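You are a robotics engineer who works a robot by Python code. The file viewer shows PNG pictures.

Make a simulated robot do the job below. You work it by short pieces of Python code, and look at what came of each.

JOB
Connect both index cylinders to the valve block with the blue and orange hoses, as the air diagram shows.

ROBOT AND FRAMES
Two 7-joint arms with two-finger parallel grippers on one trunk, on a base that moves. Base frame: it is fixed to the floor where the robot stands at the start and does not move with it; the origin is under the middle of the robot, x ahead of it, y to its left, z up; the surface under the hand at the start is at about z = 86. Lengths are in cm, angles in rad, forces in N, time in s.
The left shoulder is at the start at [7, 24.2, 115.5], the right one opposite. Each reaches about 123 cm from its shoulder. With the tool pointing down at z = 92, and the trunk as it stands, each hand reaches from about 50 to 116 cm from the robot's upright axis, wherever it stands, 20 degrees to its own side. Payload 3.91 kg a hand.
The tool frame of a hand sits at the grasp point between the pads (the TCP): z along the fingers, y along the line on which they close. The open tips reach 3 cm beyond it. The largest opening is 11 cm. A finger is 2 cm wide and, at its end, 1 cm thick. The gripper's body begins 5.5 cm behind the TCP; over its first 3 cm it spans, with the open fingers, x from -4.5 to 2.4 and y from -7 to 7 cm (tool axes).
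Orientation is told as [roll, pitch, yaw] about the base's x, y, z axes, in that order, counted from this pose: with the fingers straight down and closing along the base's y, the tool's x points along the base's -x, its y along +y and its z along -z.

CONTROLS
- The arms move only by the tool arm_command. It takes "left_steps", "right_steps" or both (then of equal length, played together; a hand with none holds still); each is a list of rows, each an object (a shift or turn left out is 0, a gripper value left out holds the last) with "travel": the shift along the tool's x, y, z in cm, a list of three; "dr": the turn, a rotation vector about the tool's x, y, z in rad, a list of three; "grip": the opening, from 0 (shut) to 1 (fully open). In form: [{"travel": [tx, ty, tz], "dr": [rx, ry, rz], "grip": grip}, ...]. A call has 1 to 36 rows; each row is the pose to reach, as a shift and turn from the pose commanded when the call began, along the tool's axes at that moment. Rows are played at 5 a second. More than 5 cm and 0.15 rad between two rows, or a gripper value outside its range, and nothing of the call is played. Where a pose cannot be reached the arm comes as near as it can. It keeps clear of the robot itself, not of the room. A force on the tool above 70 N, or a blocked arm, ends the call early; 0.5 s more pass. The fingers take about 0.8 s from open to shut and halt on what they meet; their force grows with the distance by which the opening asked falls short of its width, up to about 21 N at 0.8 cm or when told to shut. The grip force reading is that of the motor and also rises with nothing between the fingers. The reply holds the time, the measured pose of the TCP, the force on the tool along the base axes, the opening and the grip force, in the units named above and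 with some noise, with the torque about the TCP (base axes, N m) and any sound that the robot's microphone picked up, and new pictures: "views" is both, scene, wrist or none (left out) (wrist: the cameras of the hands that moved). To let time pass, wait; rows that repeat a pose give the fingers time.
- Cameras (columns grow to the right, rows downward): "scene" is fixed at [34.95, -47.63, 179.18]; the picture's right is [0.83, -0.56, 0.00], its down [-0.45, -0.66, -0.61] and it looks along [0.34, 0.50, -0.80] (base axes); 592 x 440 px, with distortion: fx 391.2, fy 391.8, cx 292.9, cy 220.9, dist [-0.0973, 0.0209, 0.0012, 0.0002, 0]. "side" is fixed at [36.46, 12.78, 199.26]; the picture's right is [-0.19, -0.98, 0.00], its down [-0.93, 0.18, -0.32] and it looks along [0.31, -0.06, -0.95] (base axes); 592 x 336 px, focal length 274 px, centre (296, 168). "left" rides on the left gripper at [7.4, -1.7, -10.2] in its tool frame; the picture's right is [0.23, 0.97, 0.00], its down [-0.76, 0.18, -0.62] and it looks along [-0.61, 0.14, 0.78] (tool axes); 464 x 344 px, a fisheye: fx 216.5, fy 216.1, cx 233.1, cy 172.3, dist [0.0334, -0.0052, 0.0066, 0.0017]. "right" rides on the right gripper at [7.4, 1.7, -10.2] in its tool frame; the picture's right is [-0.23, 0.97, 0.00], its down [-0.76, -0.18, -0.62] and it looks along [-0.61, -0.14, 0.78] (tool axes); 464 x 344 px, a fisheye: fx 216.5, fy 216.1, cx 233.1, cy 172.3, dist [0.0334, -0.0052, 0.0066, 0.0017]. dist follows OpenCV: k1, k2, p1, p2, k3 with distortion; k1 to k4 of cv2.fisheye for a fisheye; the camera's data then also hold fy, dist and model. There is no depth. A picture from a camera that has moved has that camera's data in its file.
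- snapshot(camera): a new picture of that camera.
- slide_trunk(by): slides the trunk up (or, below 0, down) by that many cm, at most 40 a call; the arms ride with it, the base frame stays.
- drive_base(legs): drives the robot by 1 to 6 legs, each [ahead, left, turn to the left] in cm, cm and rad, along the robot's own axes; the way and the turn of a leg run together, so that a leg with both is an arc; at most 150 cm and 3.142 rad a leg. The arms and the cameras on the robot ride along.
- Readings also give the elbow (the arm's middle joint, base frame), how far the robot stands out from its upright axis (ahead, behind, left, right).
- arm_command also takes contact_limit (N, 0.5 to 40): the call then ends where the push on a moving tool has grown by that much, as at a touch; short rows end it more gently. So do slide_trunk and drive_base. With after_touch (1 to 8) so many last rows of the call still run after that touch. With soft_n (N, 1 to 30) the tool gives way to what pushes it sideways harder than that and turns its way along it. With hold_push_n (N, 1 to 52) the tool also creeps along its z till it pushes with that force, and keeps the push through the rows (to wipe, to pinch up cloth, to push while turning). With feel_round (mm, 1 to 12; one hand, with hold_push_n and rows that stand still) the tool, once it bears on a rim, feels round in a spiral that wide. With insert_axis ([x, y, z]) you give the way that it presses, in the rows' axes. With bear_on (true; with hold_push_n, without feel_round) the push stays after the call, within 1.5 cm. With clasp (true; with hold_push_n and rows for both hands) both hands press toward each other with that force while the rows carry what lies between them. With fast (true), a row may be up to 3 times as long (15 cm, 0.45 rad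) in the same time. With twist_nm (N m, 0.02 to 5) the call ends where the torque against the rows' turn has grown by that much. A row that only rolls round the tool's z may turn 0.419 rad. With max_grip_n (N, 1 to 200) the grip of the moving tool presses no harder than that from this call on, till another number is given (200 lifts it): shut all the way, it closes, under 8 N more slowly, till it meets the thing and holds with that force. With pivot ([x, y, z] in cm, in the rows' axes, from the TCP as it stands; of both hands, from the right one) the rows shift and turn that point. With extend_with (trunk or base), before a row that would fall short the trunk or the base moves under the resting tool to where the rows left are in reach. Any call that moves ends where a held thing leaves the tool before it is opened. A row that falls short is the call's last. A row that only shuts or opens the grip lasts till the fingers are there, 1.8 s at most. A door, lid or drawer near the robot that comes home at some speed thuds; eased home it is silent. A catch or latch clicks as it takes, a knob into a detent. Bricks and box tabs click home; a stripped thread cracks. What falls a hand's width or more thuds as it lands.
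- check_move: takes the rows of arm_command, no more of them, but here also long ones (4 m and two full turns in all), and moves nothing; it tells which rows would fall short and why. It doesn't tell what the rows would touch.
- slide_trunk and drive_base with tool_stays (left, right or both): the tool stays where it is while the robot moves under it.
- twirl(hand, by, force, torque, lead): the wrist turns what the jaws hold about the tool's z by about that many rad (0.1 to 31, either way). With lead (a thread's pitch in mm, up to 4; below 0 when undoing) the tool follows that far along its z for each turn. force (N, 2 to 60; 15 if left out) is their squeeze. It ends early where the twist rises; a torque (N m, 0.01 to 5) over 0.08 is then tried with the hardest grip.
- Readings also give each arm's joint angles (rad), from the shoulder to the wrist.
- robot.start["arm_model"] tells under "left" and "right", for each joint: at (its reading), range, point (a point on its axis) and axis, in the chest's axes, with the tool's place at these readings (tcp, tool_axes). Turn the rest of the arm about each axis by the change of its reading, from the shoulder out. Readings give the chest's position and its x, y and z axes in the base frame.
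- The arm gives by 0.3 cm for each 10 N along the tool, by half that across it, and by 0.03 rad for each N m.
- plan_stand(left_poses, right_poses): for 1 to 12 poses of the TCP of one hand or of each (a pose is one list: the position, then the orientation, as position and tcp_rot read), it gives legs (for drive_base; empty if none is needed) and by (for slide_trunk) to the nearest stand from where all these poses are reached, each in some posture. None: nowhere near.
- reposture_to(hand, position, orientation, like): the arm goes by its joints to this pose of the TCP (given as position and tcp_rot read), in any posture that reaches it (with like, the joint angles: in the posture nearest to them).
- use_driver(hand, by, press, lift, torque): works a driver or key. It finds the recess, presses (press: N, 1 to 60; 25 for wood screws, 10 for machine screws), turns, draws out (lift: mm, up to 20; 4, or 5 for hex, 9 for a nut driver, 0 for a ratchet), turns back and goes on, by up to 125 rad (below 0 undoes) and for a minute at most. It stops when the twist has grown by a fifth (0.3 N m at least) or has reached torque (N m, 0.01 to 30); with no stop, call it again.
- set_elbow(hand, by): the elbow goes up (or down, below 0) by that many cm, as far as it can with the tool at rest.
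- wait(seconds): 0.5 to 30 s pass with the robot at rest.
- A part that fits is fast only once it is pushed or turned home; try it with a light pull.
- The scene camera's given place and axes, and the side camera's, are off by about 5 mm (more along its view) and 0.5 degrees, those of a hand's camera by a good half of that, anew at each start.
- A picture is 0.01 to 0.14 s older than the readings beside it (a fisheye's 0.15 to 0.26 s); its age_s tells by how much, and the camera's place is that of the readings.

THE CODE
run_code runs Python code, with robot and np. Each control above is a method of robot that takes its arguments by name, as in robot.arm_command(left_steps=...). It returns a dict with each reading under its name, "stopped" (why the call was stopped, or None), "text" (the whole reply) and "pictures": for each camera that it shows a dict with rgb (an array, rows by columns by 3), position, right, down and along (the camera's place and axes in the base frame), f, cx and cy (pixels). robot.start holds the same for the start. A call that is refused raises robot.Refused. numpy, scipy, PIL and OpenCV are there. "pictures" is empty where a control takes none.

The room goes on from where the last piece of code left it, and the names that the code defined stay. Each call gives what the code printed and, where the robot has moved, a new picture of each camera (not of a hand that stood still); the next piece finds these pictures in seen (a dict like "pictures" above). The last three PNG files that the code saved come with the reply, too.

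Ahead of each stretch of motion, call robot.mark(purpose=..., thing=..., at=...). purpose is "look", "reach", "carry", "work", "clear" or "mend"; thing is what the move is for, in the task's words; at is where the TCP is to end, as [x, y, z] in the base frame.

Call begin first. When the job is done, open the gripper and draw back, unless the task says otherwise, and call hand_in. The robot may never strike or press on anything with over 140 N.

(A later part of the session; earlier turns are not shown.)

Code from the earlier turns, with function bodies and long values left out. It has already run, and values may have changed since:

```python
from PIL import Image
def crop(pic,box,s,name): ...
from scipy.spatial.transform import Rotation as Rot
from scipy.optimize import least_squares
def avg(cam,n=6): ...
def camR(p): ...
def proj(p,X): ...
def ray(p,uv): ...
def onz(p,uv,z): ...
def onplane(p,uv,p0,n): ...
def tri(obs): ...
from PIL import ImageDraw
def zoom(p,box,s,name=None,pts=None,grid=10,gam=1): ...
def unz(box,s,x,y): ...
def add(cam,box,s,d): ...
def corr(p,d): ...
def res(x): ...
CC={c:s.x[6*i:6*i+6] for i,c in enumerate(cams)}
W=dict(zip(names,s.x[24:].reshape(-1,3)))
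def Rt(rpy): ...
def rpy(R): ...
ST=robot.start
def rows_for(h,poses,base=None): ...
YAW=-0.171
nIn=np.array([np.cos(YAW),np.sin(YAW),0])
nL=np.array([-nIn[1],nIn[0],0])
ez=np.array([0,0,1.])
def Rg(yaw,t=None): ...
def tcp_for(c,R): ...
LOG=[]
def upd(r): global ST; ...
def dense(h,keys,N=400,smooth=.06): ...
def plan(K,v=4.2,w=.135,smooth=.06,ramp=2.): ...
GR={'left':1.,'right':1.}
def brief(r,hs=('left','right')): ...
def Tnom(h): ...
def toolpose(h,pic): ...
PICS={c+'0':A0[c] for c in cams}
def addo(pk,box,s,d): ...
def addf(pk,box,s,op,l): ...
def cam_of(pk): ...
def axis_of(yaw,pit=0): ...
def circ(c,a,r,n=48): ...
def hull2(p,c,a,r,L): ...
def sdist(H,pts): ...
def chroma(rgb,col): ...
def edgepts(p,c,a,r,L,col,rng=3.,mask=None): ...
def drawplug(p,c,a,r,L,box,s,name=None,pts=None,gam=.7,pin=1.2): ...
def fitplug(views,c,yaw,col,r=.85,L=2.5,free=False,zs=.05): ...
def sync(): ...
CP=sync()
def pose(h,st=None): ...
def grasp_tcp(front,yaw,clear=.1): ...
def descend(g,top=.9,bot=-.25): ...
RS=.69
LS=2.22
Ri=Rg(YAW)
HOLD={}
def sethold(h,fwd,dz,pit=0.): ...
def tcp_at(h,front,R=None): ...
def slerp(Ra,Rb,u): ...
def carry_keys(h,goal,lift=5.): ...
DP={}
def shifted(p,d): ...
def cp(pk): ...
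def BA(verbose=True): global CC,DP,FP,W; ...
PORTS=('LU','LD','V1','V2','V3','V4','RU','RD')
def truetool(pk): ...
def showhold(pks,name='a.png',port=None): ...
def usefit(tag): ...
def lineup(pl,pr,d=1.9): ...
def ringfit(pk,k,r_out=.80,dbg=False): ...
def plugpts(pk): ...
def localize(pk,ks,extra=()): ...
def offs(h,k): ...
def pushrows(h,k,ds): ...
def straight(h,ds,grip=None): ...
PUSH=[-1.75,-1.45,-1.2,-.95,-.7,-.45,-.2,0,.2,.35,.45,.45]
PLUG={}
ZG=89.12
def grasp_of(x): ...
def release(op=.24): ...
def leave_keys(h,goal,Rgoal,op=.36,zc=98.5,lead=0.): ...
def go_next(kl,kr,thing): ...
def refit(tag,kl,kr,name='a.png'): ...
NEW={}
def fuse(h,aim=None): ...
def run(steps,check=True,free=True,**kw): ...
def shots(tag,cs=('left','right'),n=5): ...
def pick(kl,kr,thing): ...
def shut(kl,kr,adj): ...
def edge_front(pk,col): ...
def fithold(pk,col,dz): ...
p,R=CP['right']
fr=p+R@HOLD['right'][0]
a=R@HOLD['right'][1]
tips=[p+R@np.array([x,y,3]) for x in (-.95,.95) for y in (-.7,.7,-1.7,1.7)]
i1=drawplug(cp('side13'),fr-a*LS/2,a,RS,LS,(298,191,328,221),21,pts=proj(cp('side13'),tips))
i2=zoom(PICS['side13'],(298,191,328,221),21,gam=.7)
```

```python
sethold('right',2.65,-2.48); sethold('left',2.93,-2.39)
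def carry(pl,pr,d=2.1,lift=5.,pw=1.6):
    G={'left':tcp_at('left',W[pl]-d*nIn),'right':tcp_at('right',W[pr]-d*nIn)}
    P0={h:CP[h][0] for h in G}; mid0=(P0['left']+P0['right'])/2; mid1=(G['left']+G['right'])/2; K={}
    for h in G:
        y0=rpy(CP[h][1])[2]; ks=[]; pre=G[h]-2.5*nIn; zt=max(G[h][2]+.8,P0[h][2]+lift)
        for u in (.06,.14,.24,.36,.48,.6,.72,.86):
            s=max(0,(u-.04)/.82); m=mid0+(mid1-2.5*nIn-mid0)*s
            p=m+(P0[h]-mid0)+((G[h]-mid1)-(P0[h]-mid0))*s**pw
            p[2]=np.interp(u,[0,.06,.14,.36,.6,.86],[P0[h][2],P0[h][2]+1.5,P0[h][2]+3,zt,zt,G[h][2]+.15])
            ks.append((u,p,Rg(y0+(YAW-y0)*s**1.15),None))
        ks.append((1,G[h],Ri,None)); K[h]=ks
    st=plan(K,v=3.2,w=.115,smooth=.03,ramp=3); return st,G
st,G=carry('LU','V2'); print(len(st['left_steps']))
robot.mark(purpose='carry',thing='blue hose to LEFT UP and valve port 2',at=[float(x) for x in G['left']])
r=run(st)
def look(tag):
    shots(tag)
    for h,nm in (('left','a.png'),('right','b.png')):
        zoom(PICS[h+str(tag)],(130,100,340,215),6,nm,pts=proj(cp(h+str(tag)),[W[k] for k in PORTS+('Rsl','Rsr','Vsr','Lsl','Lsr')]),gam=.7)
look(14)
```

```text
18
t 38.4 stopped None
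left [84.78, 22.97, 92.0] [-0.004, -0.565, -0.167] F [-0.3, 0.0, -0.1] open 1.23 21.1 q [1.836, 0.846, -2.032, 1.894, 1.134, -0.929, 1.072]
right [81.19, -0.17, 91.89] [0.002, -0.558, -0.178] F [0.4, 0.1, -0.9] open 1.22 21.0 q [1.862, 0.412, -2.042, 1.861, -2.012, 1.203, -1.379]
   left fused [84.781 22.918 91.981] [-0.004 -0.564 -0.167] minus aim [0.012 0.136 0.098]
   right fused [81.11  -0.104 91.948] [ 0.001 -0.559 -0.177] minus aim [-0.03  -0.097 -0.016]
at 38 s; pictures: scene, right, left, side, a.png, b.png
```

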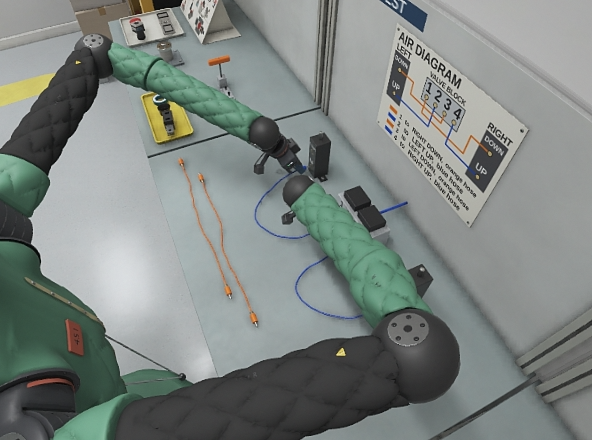

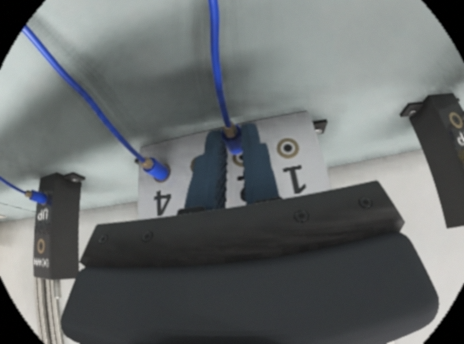

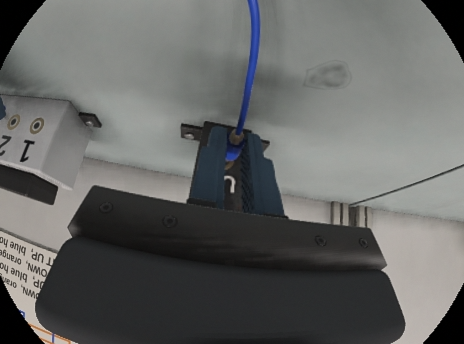

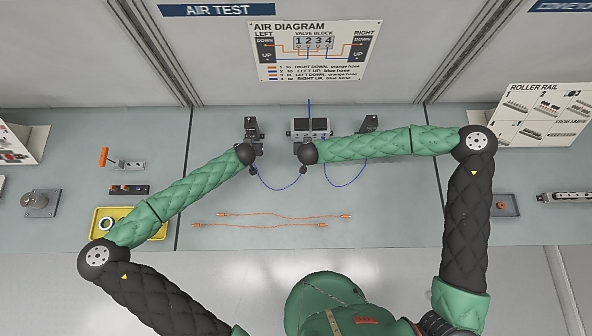

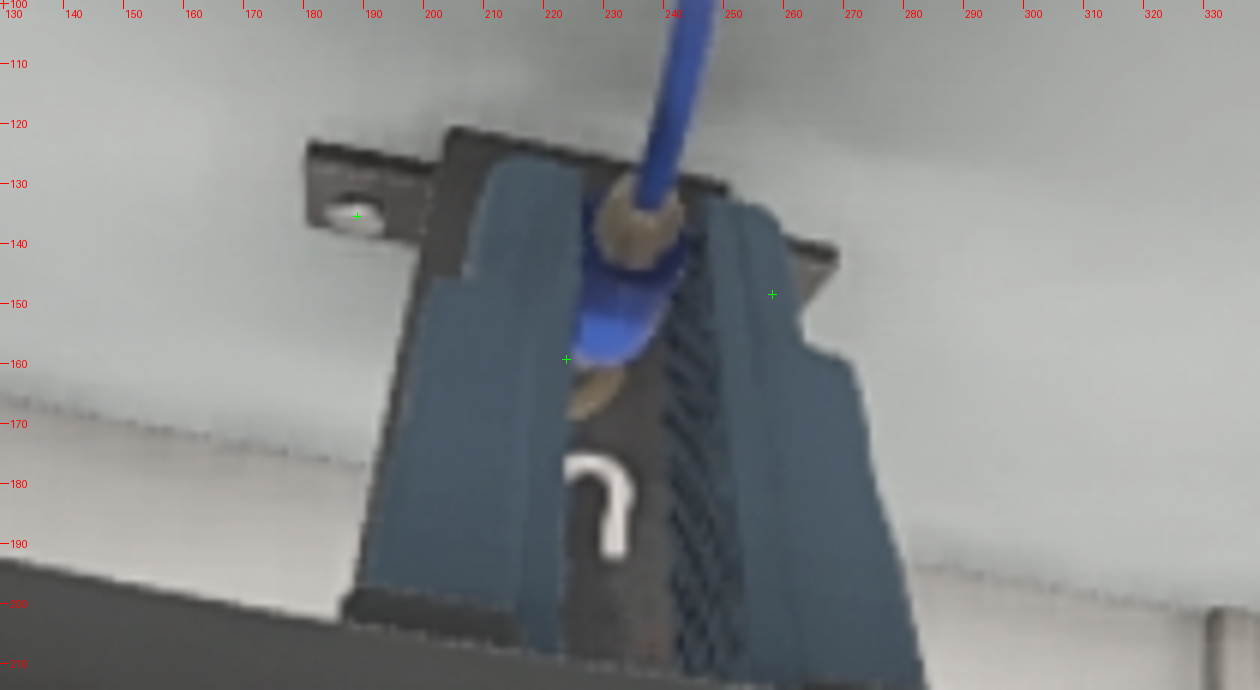

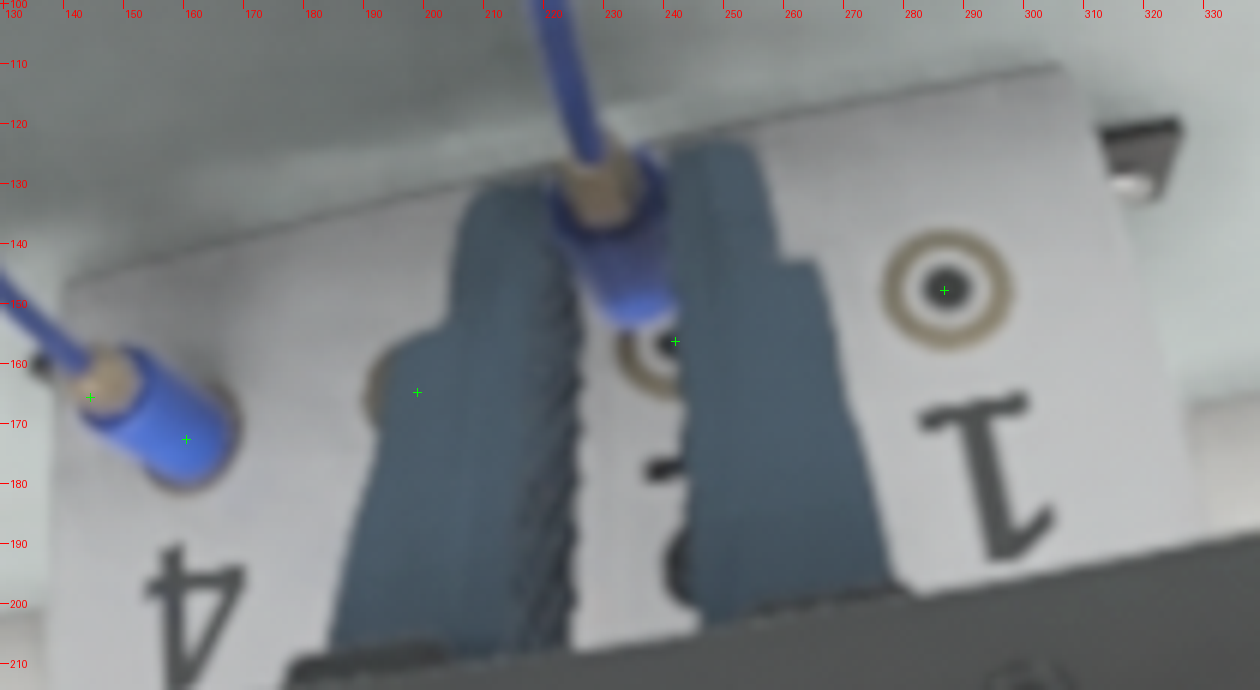

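```python
def localize(pk,ks,extra=()):
    ob=[]; d0=DP.get(pk,np.zeros(6)).copy()
    for k in ks:
        uv,s,d=ringfit(pk,k); ob.append((W[k],uv)); print('  ',pk,k,round(s,3),float(d[0]),float(d[1]))
    ob+=list(extra); h=cam_of(pk)
    def f(d):
        C=corr(shifted(PICS[pk],d0+d),CC[h]); return np.r_[np.concatenate([(proj(C,X)[0]-uv)/.4 for X,uv in ob]),d[:3]/.07,d[3:]/.0015]
    s=least_squares(f,np.zeros(6),loss='soft_l1',x_scale=[1,1,1,.02,.02,.02]); DP[pk]=d0+s.x; CP[h]=truetool(pk); print('  ',pk,'shift',s.x,'res',s.fun[:-6]*.4)
localize('left14',('LU','V1','V2'),[(W['Lsr'],unz((130,100),6,354,217))]); localize('right14',('V1','V2','RD','LU'))
print(edge_front('left14','B'),edge_front('right14','B'))
dl=offs('left','LU'); dr=offs('right','V2')
assert max(abs(dl@nL),abs(dl[2]))<.3
def push(h,k,thing):
    robot.mark(purpose='work',thing=thing,at=[float(x) for x in tcp_at(h,W[k])])
    r=run(pushrows(h,k,PUSH),contact_limit=20,free=False); offs(h,k); return r
r=push('left','LU','blue hose plug into LEFT UP')
```

```text
left14 LU 0.036 -1.0 1.2
   left14 V1 0.108 -1.0 -0.8
   left14 V2 0.091 -0.6 -0.8
   left14 shift [ 0.034  0.044 -0.03  -0.002  0.     0.002] res [ 0.219 -1.073  0.26   0.444 -0.093  0.38  -0.137 -0.144]
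   right14 V1 0.118 0.6 -0.2
   right14 V2 0.037 0.0 0.2
   right14 RD 0.025 0.4 0.0
   right14 LU 0.048 0.0 -0.2
   right14 shift [-0.016 -0.013  0.005  0.    -0.    -0.001] res [-0.363  0.143  0.275 -0.245 -0.133  0.032  0.065  0.096]
159.87743902439024 154.01965408805032
left LU front: along -2.08 lat 0.20 z 0.08 axis lat 0.004 z 0.006
right V2 front: along -2.13 lat -0.13 z -0.01 axis lat -0.005 z 0.000
t 41.5 stopped stopped in row 12 (left hand): the force on the tool changed by as much as was asked; the commanded pose now lies on the row's line, as far along as the tool got
left [86.7, 22.4, 91.89] [-0.003, -0.543, -0.166] F [-4.1, 1.9, -0.9] open 1.23 21.3 q [1.831, 0.812, -2.03, 1.836, 1.187, -0.925, 1.031]
HEARD snap
   left fused [86.766 22.407 91.895] [-0.004 -0.543 -0.165] minus aim [-0.502  0.057  0.029]
left LU front: along -0.11 lat -0.03 z -0.03 axis lat 0.003 z -0.016
at 42 s; pictures: scene, left, side
```

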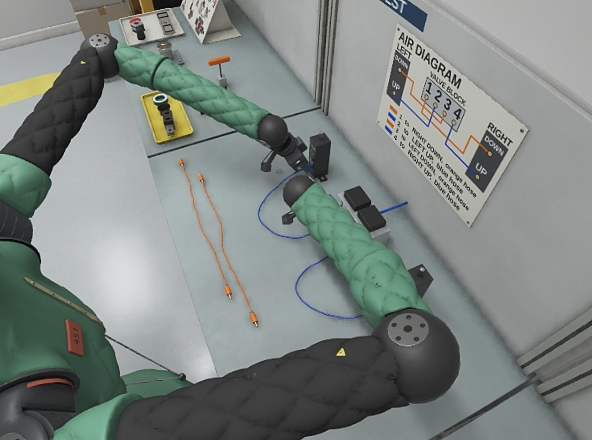

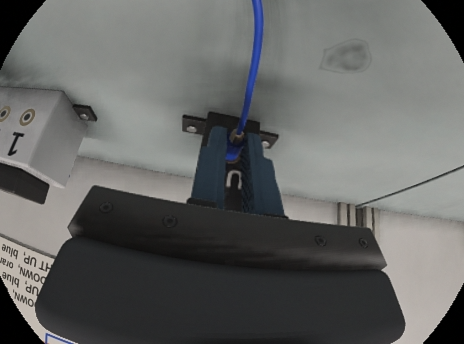

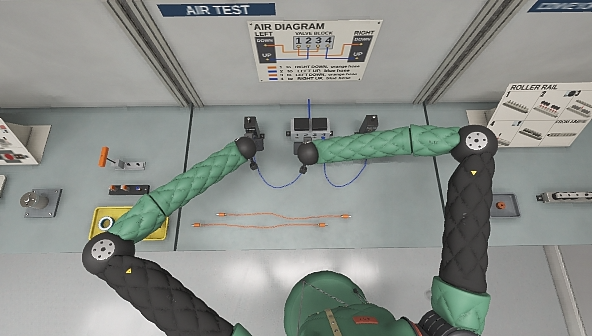

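```python
shots(15,('right',)); localize('right15',('V1','V2')); d=offs('right','V2'); assert max(abs(d@nL),abs(d[2]))<.3
r=push('right','V2','blue hose plug into valve port 2')
print(r['left_force'])
shots(16); showhold(['left16','right16'])
```

```text
right15 V1 0.118 0.2 0.2
   right15 V2 0.038 -0.4 0.8
   right15 shift [ 0.01   0.011 -0.036  0.     0.     0.   ] res [-0.259  0.219  0.289 -0.368]
right V2 front: along -2.08 lat -0.18 z -0.12 axis lat -0.005 z -0.001
t 44.3 stopped None
right [83.27, -0.43, 91.99] [0.002, -0.548, -0.174] F [-9.8, 1.1, -1.8] open 1.22 20.9 q [1.852, 0.407, -2.037, 1.803, -1.986, 1.183, -1.433]
HEARD snap
   right fused [83.226 -0.357 91.961] [ 0.003 -0.547 -0.175] minus aim [-0.431  0.077 -0.007]
right V2 front: along -0.01 lat 0.01 z -0.03 axis lat -0.003 z -0.011
[-2.6, 0.7, -0.9]
at 44 s; pictures: scene, right, side, a.png
```

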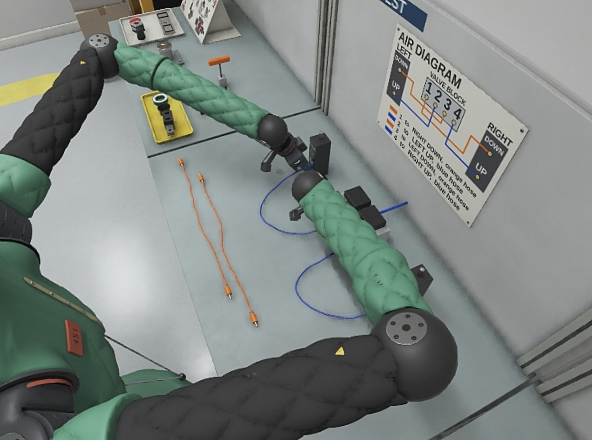

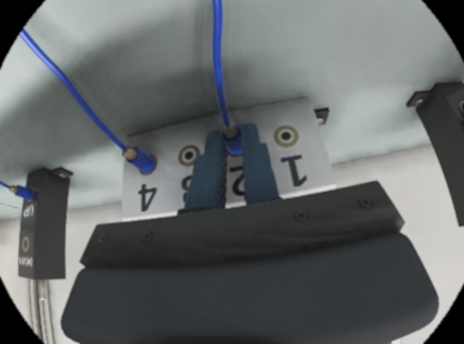

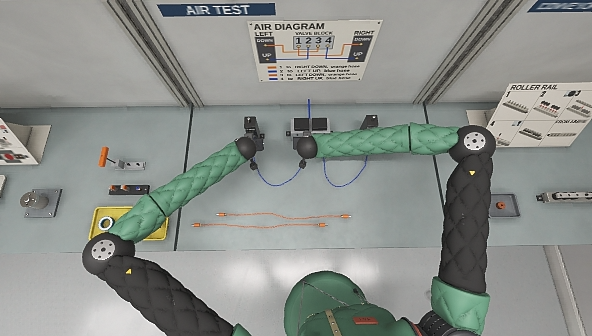

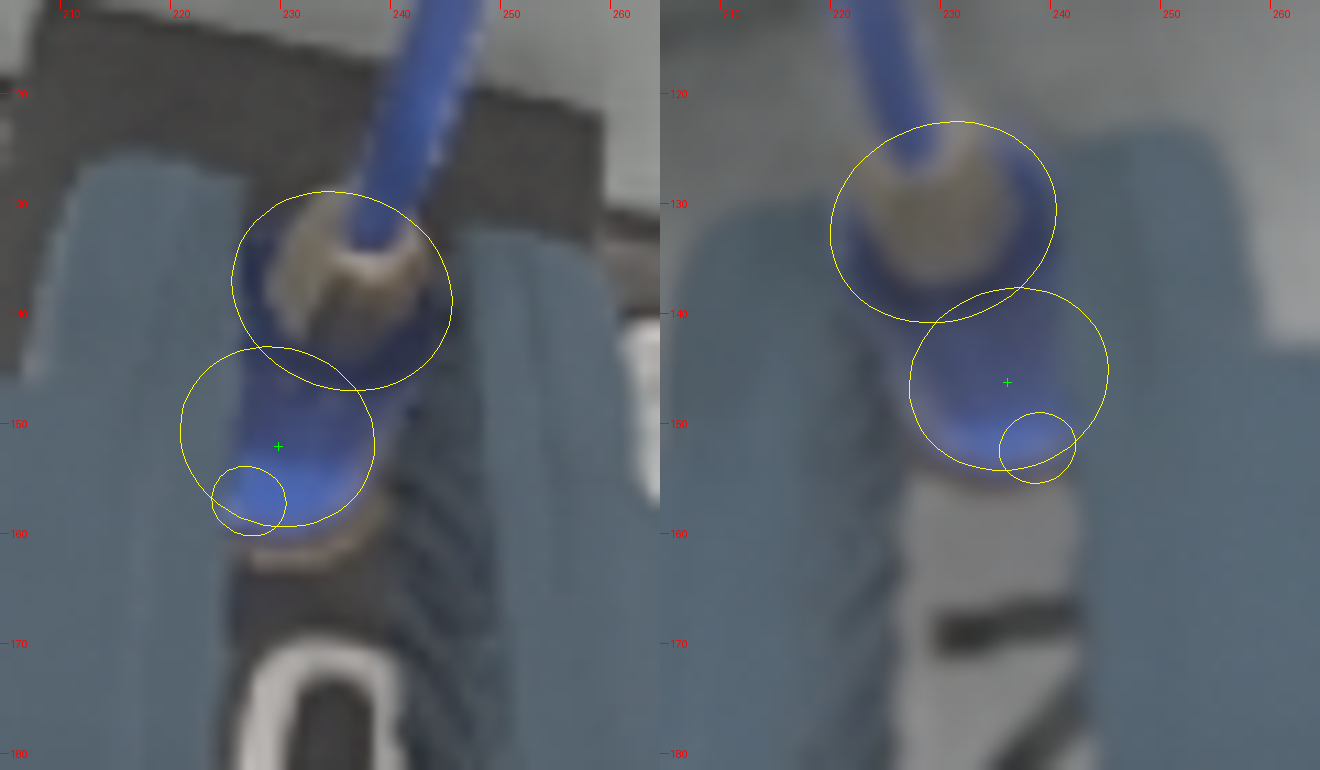

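```python
def pulltest(pl,pr,thing):
    robot.mark(purpose='work',thing=thing,at=[float(x) for x in CP['left'][0]]); st={}
    b={h:CP[h][0]@nIn for h in CP}
    for h in ('left','right'):
        d=-(max(0,-np.dot(ST[h+'_force'],nIn))+5.5)/27; st.update(straight(h,[d*.5,d*.9,d,d,d]))
    r=run(st,check=False,free=False); ok=True
    for h,k in (('left',pl),('right',pr)):
        f=np.dot(r[h+'_force'],nIn); mv=CP[h][0]@nIn-b[h]; print(h,'pull',round(f,1),'moved',round(mv,2)); offs(h,k); ok&=(f>2 and mv>-.3)
    return ok
ok=pulltest('LU','V2','light pull on the plugs in LEFT UP and valve port 2')
if ok:
    r=go_next('O1L','O1R','both plugs of the first orange hose')
    shots(17); refit(17,'O1L','O1R')
```

```text
t 45.4 stopped None
left [86.68, 22.39, 91.86] [-0.004, -0.552, -0.163] F [6.2, -0.5, -0.7] open 1.23 21.1 q [1.831, 0.815, -2.028, 1.845, 1.171, -0.925, 1.045]
right [83.23, -0.42, 91.95] [0.003, -0.562, -0.176] F [3.8, -0.2, -0.6] open 1.22 21.1 q [1.855, 0.407, -2.039, 1.815, -2.005, 1.189, -1.414]
   left fused [86.778 22.437 91.839] [-0.003 -0.552 -0.163] minus aim [ 0.313 -0.023 -0.052]
   right fused [83.192 -0.371 91.913] [ 0.003 -0.562 -0.177] minus aim [ 0.526 -0.111 -0.048]
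left pull 6.2 moved 0.01
left LU front: along -0.08 lat 0.01 z -0.06 axis lat 0.007 z -0.006
right pull 3.8 moved -0.03
right V2 front: along -0.01 lat -0.02 z -0.04 axis lat -0.004 z 0.003
t 47.1 stopped None
left [86.68, 22.42, 91.87] [-0.008, -0.55, -0.161] F [0.8, 0.4, 0.3] open 2.66 0.0 q [1.829, 0.815, -2.026, 1.84, 1.176, -0.922, 1.038]
right [82.98, -0.24, 91.96] [0.003, -0.562, -0.174] F [0.2, -0.3, -0.7] open 2.65 0.1 q [1.854, 0.407, -2.039, 1.813, -2.005, 1.189, -1.415]
   left fused [86.751 22.441 91.899] [-0.008 -0.551 -0.162] minus aim [-0.028  0.004  0.06 ]
   right fused [83.026 -0.308 91.977] [ 0.002 -0.561 -0.175] minus aim [-0.166  0.063  0.065]
17
t 51.1 stopped None
left [58.34, 35.99, 92.67] [0.001, -0.566, 1.388] F [-0.3, 0.6, 0.5] open 3.95 0.1 q [1.902, 1.047, -2.082, 2.309, 1.255, -1.789, 2.62]
right [50.17, -6.3, 92.61] [-0.007, -0.557, -1.775] F [0.0, 0.1, -0.5] open 3.92 0.1 q [1.868, 0.41, -1.988, 2.232, -1.325, 1.693, 0.363]
   left fused [58.516 35.888 92.599] [ 0.002 -0.567  1.387] minus aim [-0.23   0.076  0.087]
   right fused [50.146 -6.311 92.589] [-0.008 -0.559 -1.774] minus aim [-0.071 -0.006  0.077]
O1L [59.319 39.399 86.689  1.391  0.688  2.22 ] was [59.405 39.463 86.609  1.392] 0.55 54
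O1R [ 49.299 -10.132  86.689  -1.783   0.683   2.22 ] was [49.455 -9.936 86.839 -1.778] 0.61 52
at 51 s; pictures: scene, right, left, side, a.png
```

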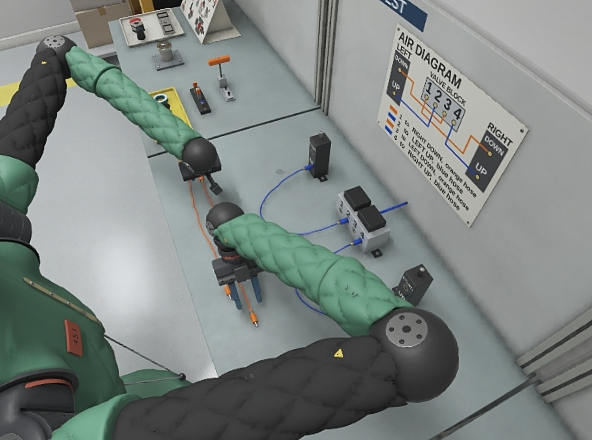

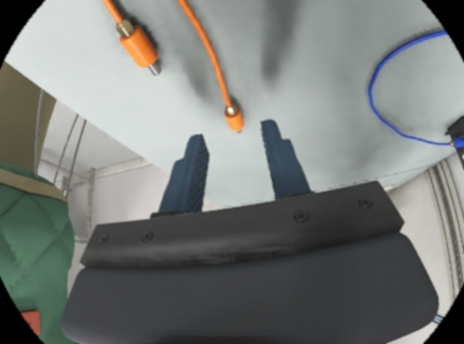

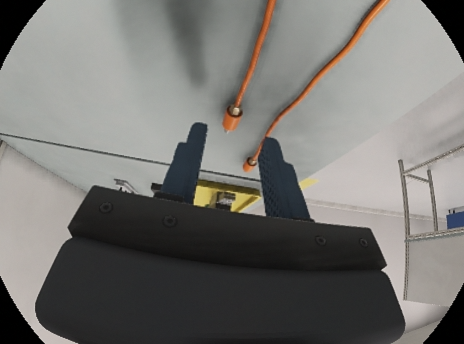

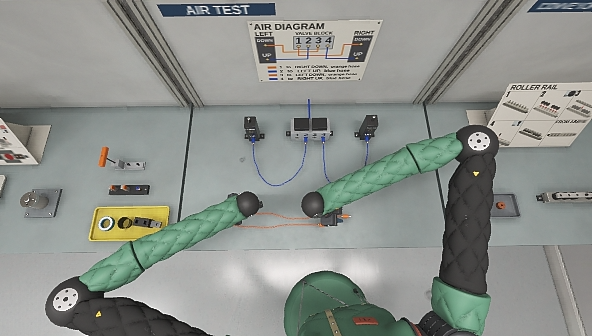

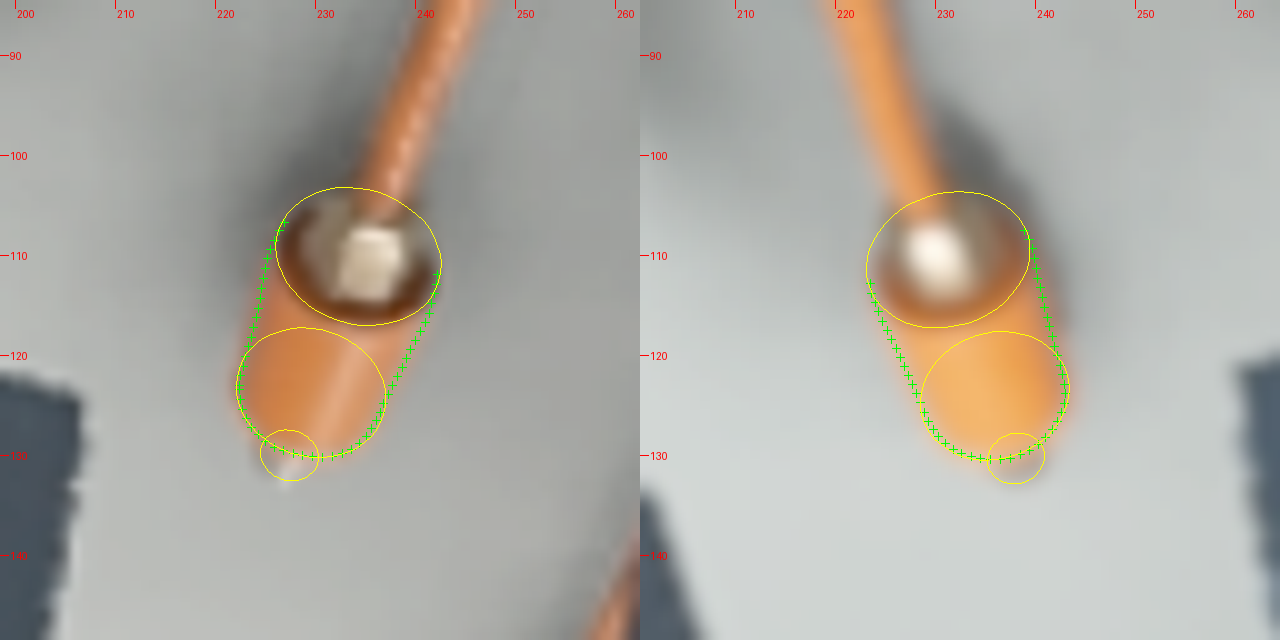

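```python
FWD=2.78
def pick_and_shut(kl,kr,tag,thing):
    g=pick(kl,kr,thing); shots(tag); PLUG.update(NEW); refit(tag,kl,kr,'b.png'); ok=True; DZ={}
    for h,k in (('left',kl),('right',kr)):
        a=axis_of(NEW[k][3]); d=NEW[k][:3]+a*LS/2-CP[h][0]; print(h,'fwd',d@a,'lat',d@CP[h][1][:,1],'dz',d[2]); ok&=(2.45<d@a<3.15 and d[2]>-2.6)
    if not ok: print('not shut'); return False
    st={h+'_steps':rows_for(h,[(CP[h][0]+(.04 if ST[h+'_force'][2]>1.2 else 0)*ez,CP[h][1],0)]*3) for h in CP}
    r=run(st,check=False); shots(tag+1)
    for h in CP: fithold(h+str(tag+1),kl[0],round(86.68-CP[h][0][2],2))
    showhold(['left%d'%(tag+1),'right%d'%(tag+1)]); return True
pick_and_shut('O1L','O1R',18,'both plugs of the first orange hose')
print(edge_front('left19','O'),edge_front('right19','O'))
```

```text
t 53.4 stopped None
left [59.0, 37.65, 89.14] [0.003, -0.555, 1.395] F [0.3, 0.0, 0.2] open 3.04 0.0 q [1.848, 1.073, -2.103, 2.281, 1.189, -1.745, 2.602]
right [49.65, -8.41, 89.22] [0.003, -0.561, -1.783] F [0.4, 0.3, 0.5] open 3.04 0.1 q [1.834, 0.435, -2.044, 2.253, -1.4, 1.662, 0.379]
   left fused [58.975 37.671 89.15 ] [ 0.003 -0.555  1.395] minus aim [-0.046 -0.085  0.03 ]
   right fused [49.663 -8.408 89.166] [ 0.002 -0.561 -1.783] minus aim [0.012 0.091 0.046]
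O1L [59.278 39.154 86.688  1.397  0.684  2.22 ] was [59.319 39.399 86.689  1.391] 0.69 63
O1R [49.447 -9.905 86.688 -1.779  0.666  2.22 ] was [ 49.299 -10.132  86.689  -1.783] 1.14 62
left fwd 2.6232706425425834 lat -0.046717463253485386 dz -2.4614010199051677
right fwd 2.619058372017294 lat 0.10310310130245018 dz -2.4777715329961723
t 54.4 stopped None
left [58.92, 37.68, 89.12] [0.006, -0.552, 1.394] F [-0.9, 0.2, 0.5] open 1.23 20.8 q [1.848, 1.075, -2.103, 2.279, 1.189, -1.744, 2.601]
right [49.59, -8.54, 89.08] [0.001, -0.556, -1.786] F [0.9, 0.1, 0.1] open 1.24 21.1 q [1.834, 0.436, -2.044, 2.255, -1.403, 1.66, 0.377]
   left fused [58.989 37.752 89.111] [ 0.005 -0.553  1.394] minus aim [ 0.014  0.081 -0.039]
   right fused [49.64  -8.446 89.139] [ 0.001 -0.557 -1.785] minus aim [-0.023 -0.038 -0.027]
left19 fwd 2.93 dz -2.43
right19 fwd 2.83 dz -2.46
158.95442708333334 155.45496323529412
at 54 s; pictures: scene, right, left, side, b.png, a.png
```

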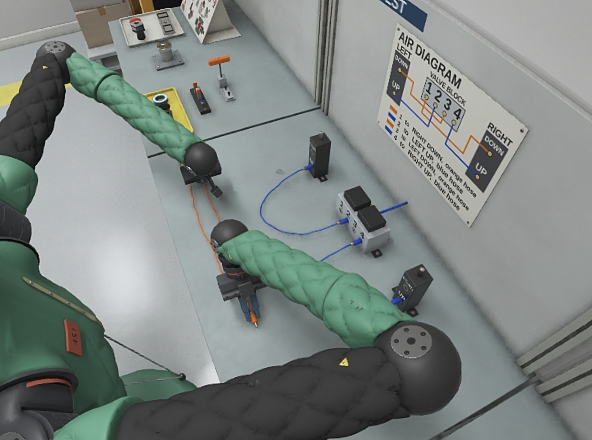

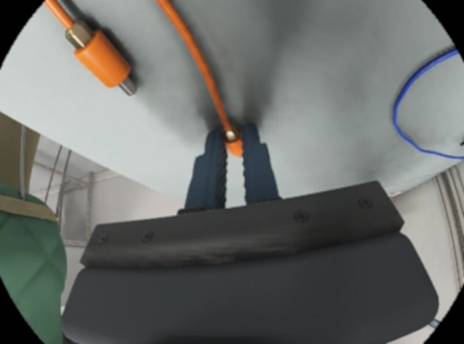

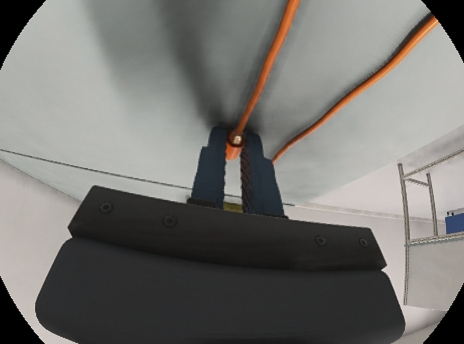

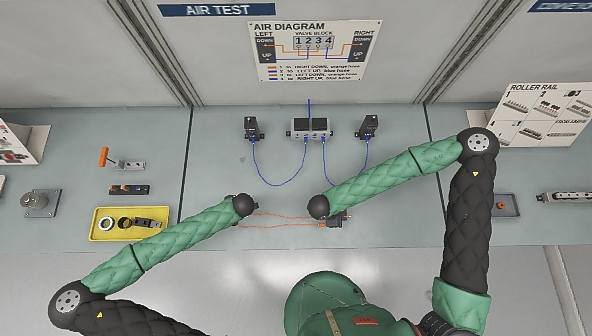

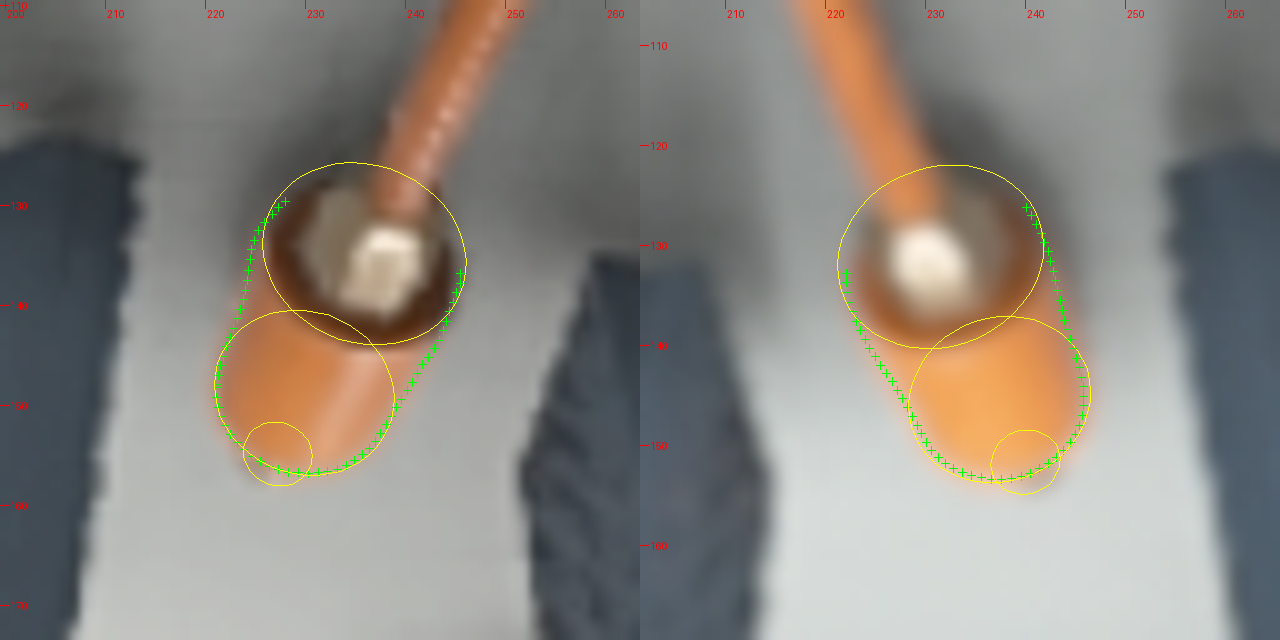

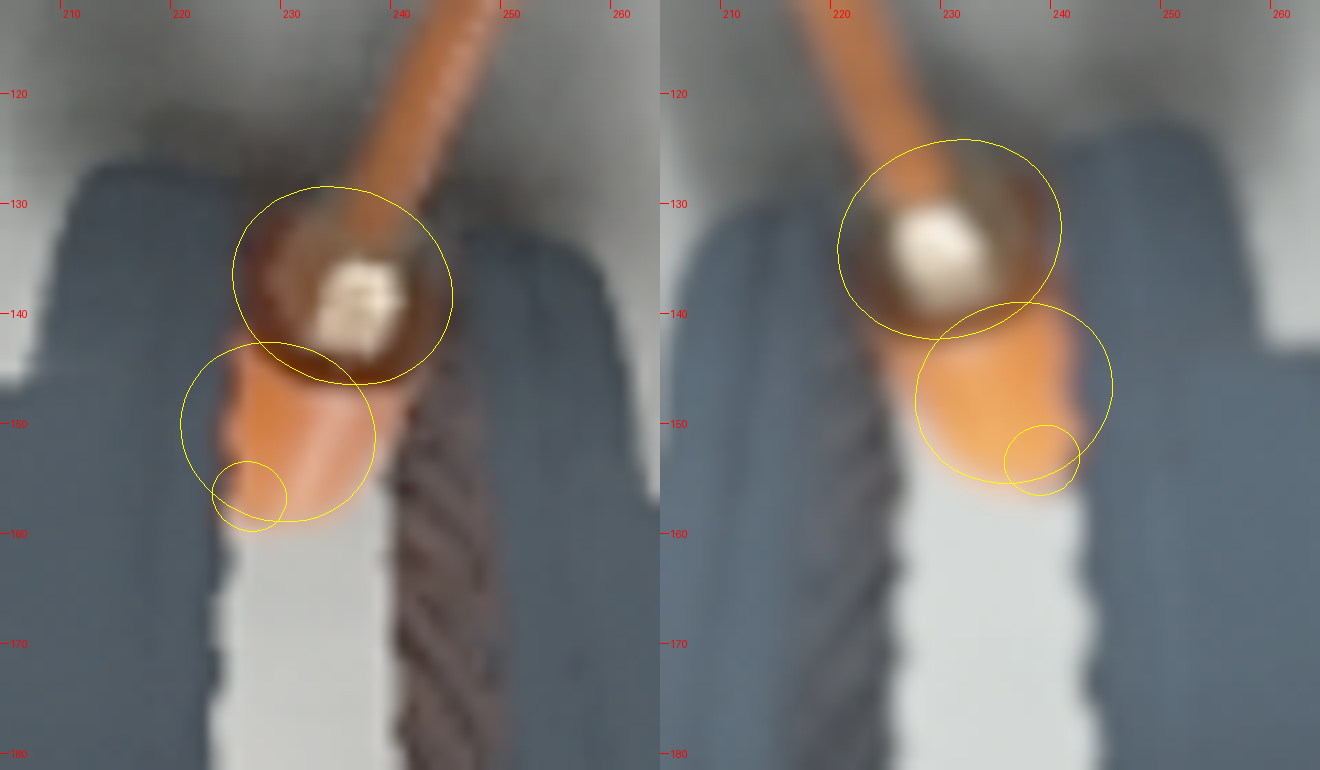

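```python
fithold('left19','O',-2.40); fithold('right19','O',-2.44); sethold('right',2.88,-2.45)
st,G=carry('V1','RD',lift=9.); print(len(st['left_steps']))
robot.mark(purpose='carry',thing='orange hose to valve port 1 and RIGHT DOWN',at=[float(x) for x in G['left']])
r=run(st); look(20)
```

```text
left19 fwd 2.86 dz -2.4
right19 fwd 2.78 dz -2.44
19
t 59.4 stopped None
left [81.49, 3.83, 92.05] [0.002, -0.561, -0.176] F [0.1, 0.6, -1.1] open 1.23 20.7 q [1.808, 0.559, -1.979, 1.906, 1.08, -1.056, 1.367]
right [76.24, -26.32, 98.55] [0.0, -0.56, -0.174] F [-0.2, 1.0, 0.3] open 1.24 21.0 q [2.047, 0.909, -2.142, 2.1, -2.004, 1.154, -1.67]
   left fused [81.518  3.796 91.969] [ 0.003 -0.562 -0.176] minus aim [-0.06   0.015  0.084]
   right fused [ 76.27  -26.341  98.42 ] [-0.    -0.56  -0.174] minus aim [-0.066  0.052  0.183]
at 59 s; pictures: scene, right, left, side, a.png, b.png
```

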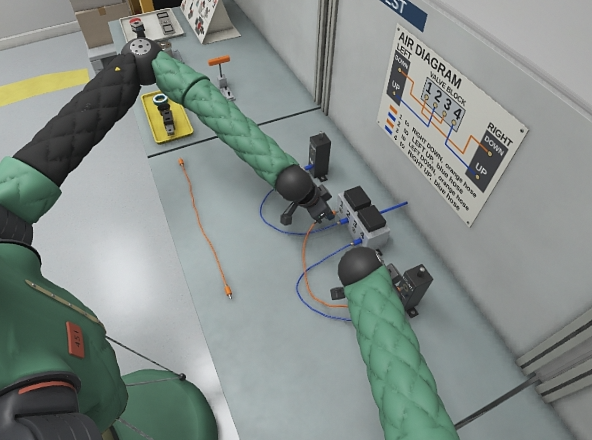

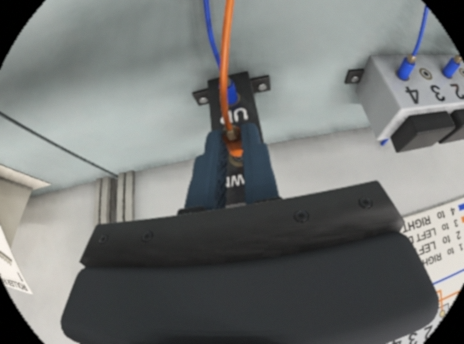

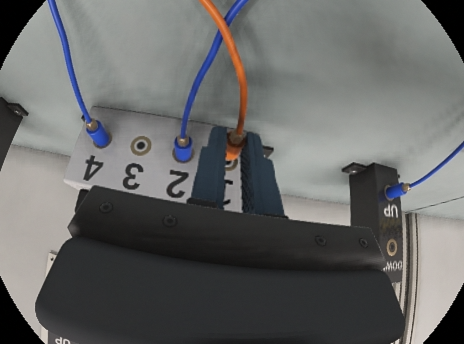

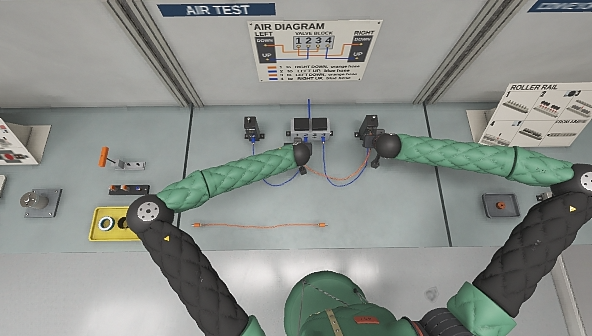

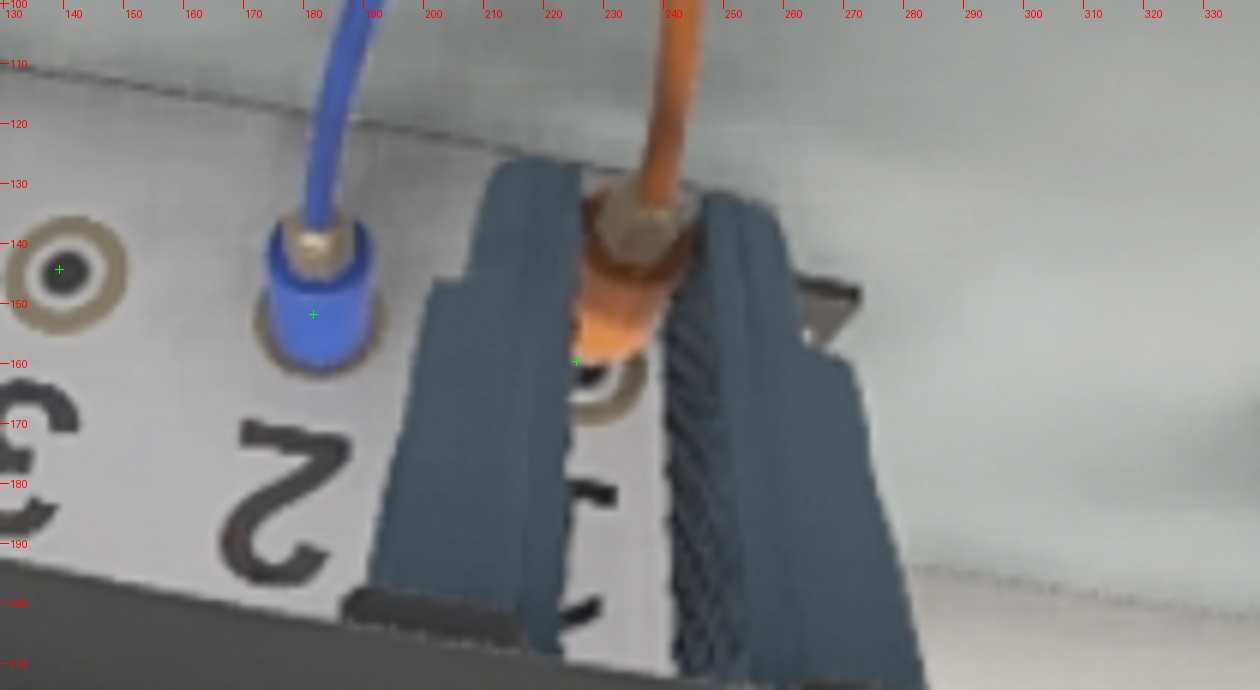

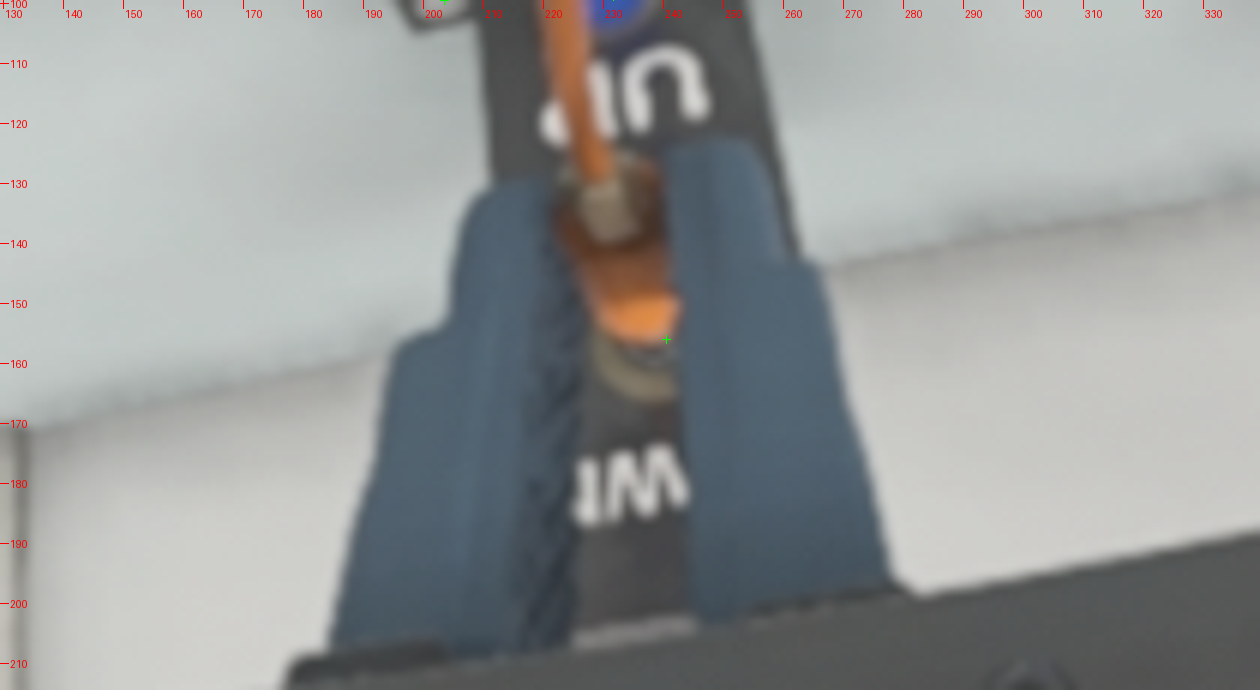

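```python
localize('left20',('V3','LD')); localize('right20',('V3',))
def rings(pks,ks,name='a.png'):
    ims=[]
    for pk,k in zip(pks,ks):
        box=(208,135,258,185); s=13; im=zoom(PICS[pk],box,s,gam=.7); d=ImageDraw.Draw(im)
        for rr in (.85,.3):
            q=(proj(cp(pk),circ(W[k],nIn,rr))-box[:2]+.5)*s; d.line([tuple(x) for x in q]+[tuple(q[0])],fill=(0,255,0))
        ims.append(np.array(im))
    Image.fromarray(np.hstack(ims)).save(name)
rings(['left20','right20'],['V1','RD']); rings(['left5','right5'],['V4','RU'],'b.png')
zoom(PICS['right20'],(185,65,280,125),12,'c.png',pts=proj(cp('right20'),[W[k] for k in ('Rsl','Rsr','RU')]),gam=.7)
print(edge_front('left20','O'),edge_front('right20','O'))
offs('left','V1'); offs('right','RD')
```

```text
left20 V3 0.138 1.0 0.8
   left20 LD 0.053 0.6 0.2
   left20 shift [-0.025 -0.075 -0.028  0.     0.    -0.001] res [-0.099 -0.187 -0.083  0.066]
   right20 V3 0.04 -0.2 -1.0
   right20 shift [ 0.035 -0.001  0.057  0.    -0.001 -0.   ] res [0.03  0.238]
159.4048913043478 155.82954545454547
left V1 front: along -2.17 lat -0.09 z 0.06 axis lat -0.004 z 0.003
right RD front: along -2.13 lat 0.03 z 0.25 axis lat -0.004 z 0.002
at 59 s; pictures: a.png, b.png, c.png
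```

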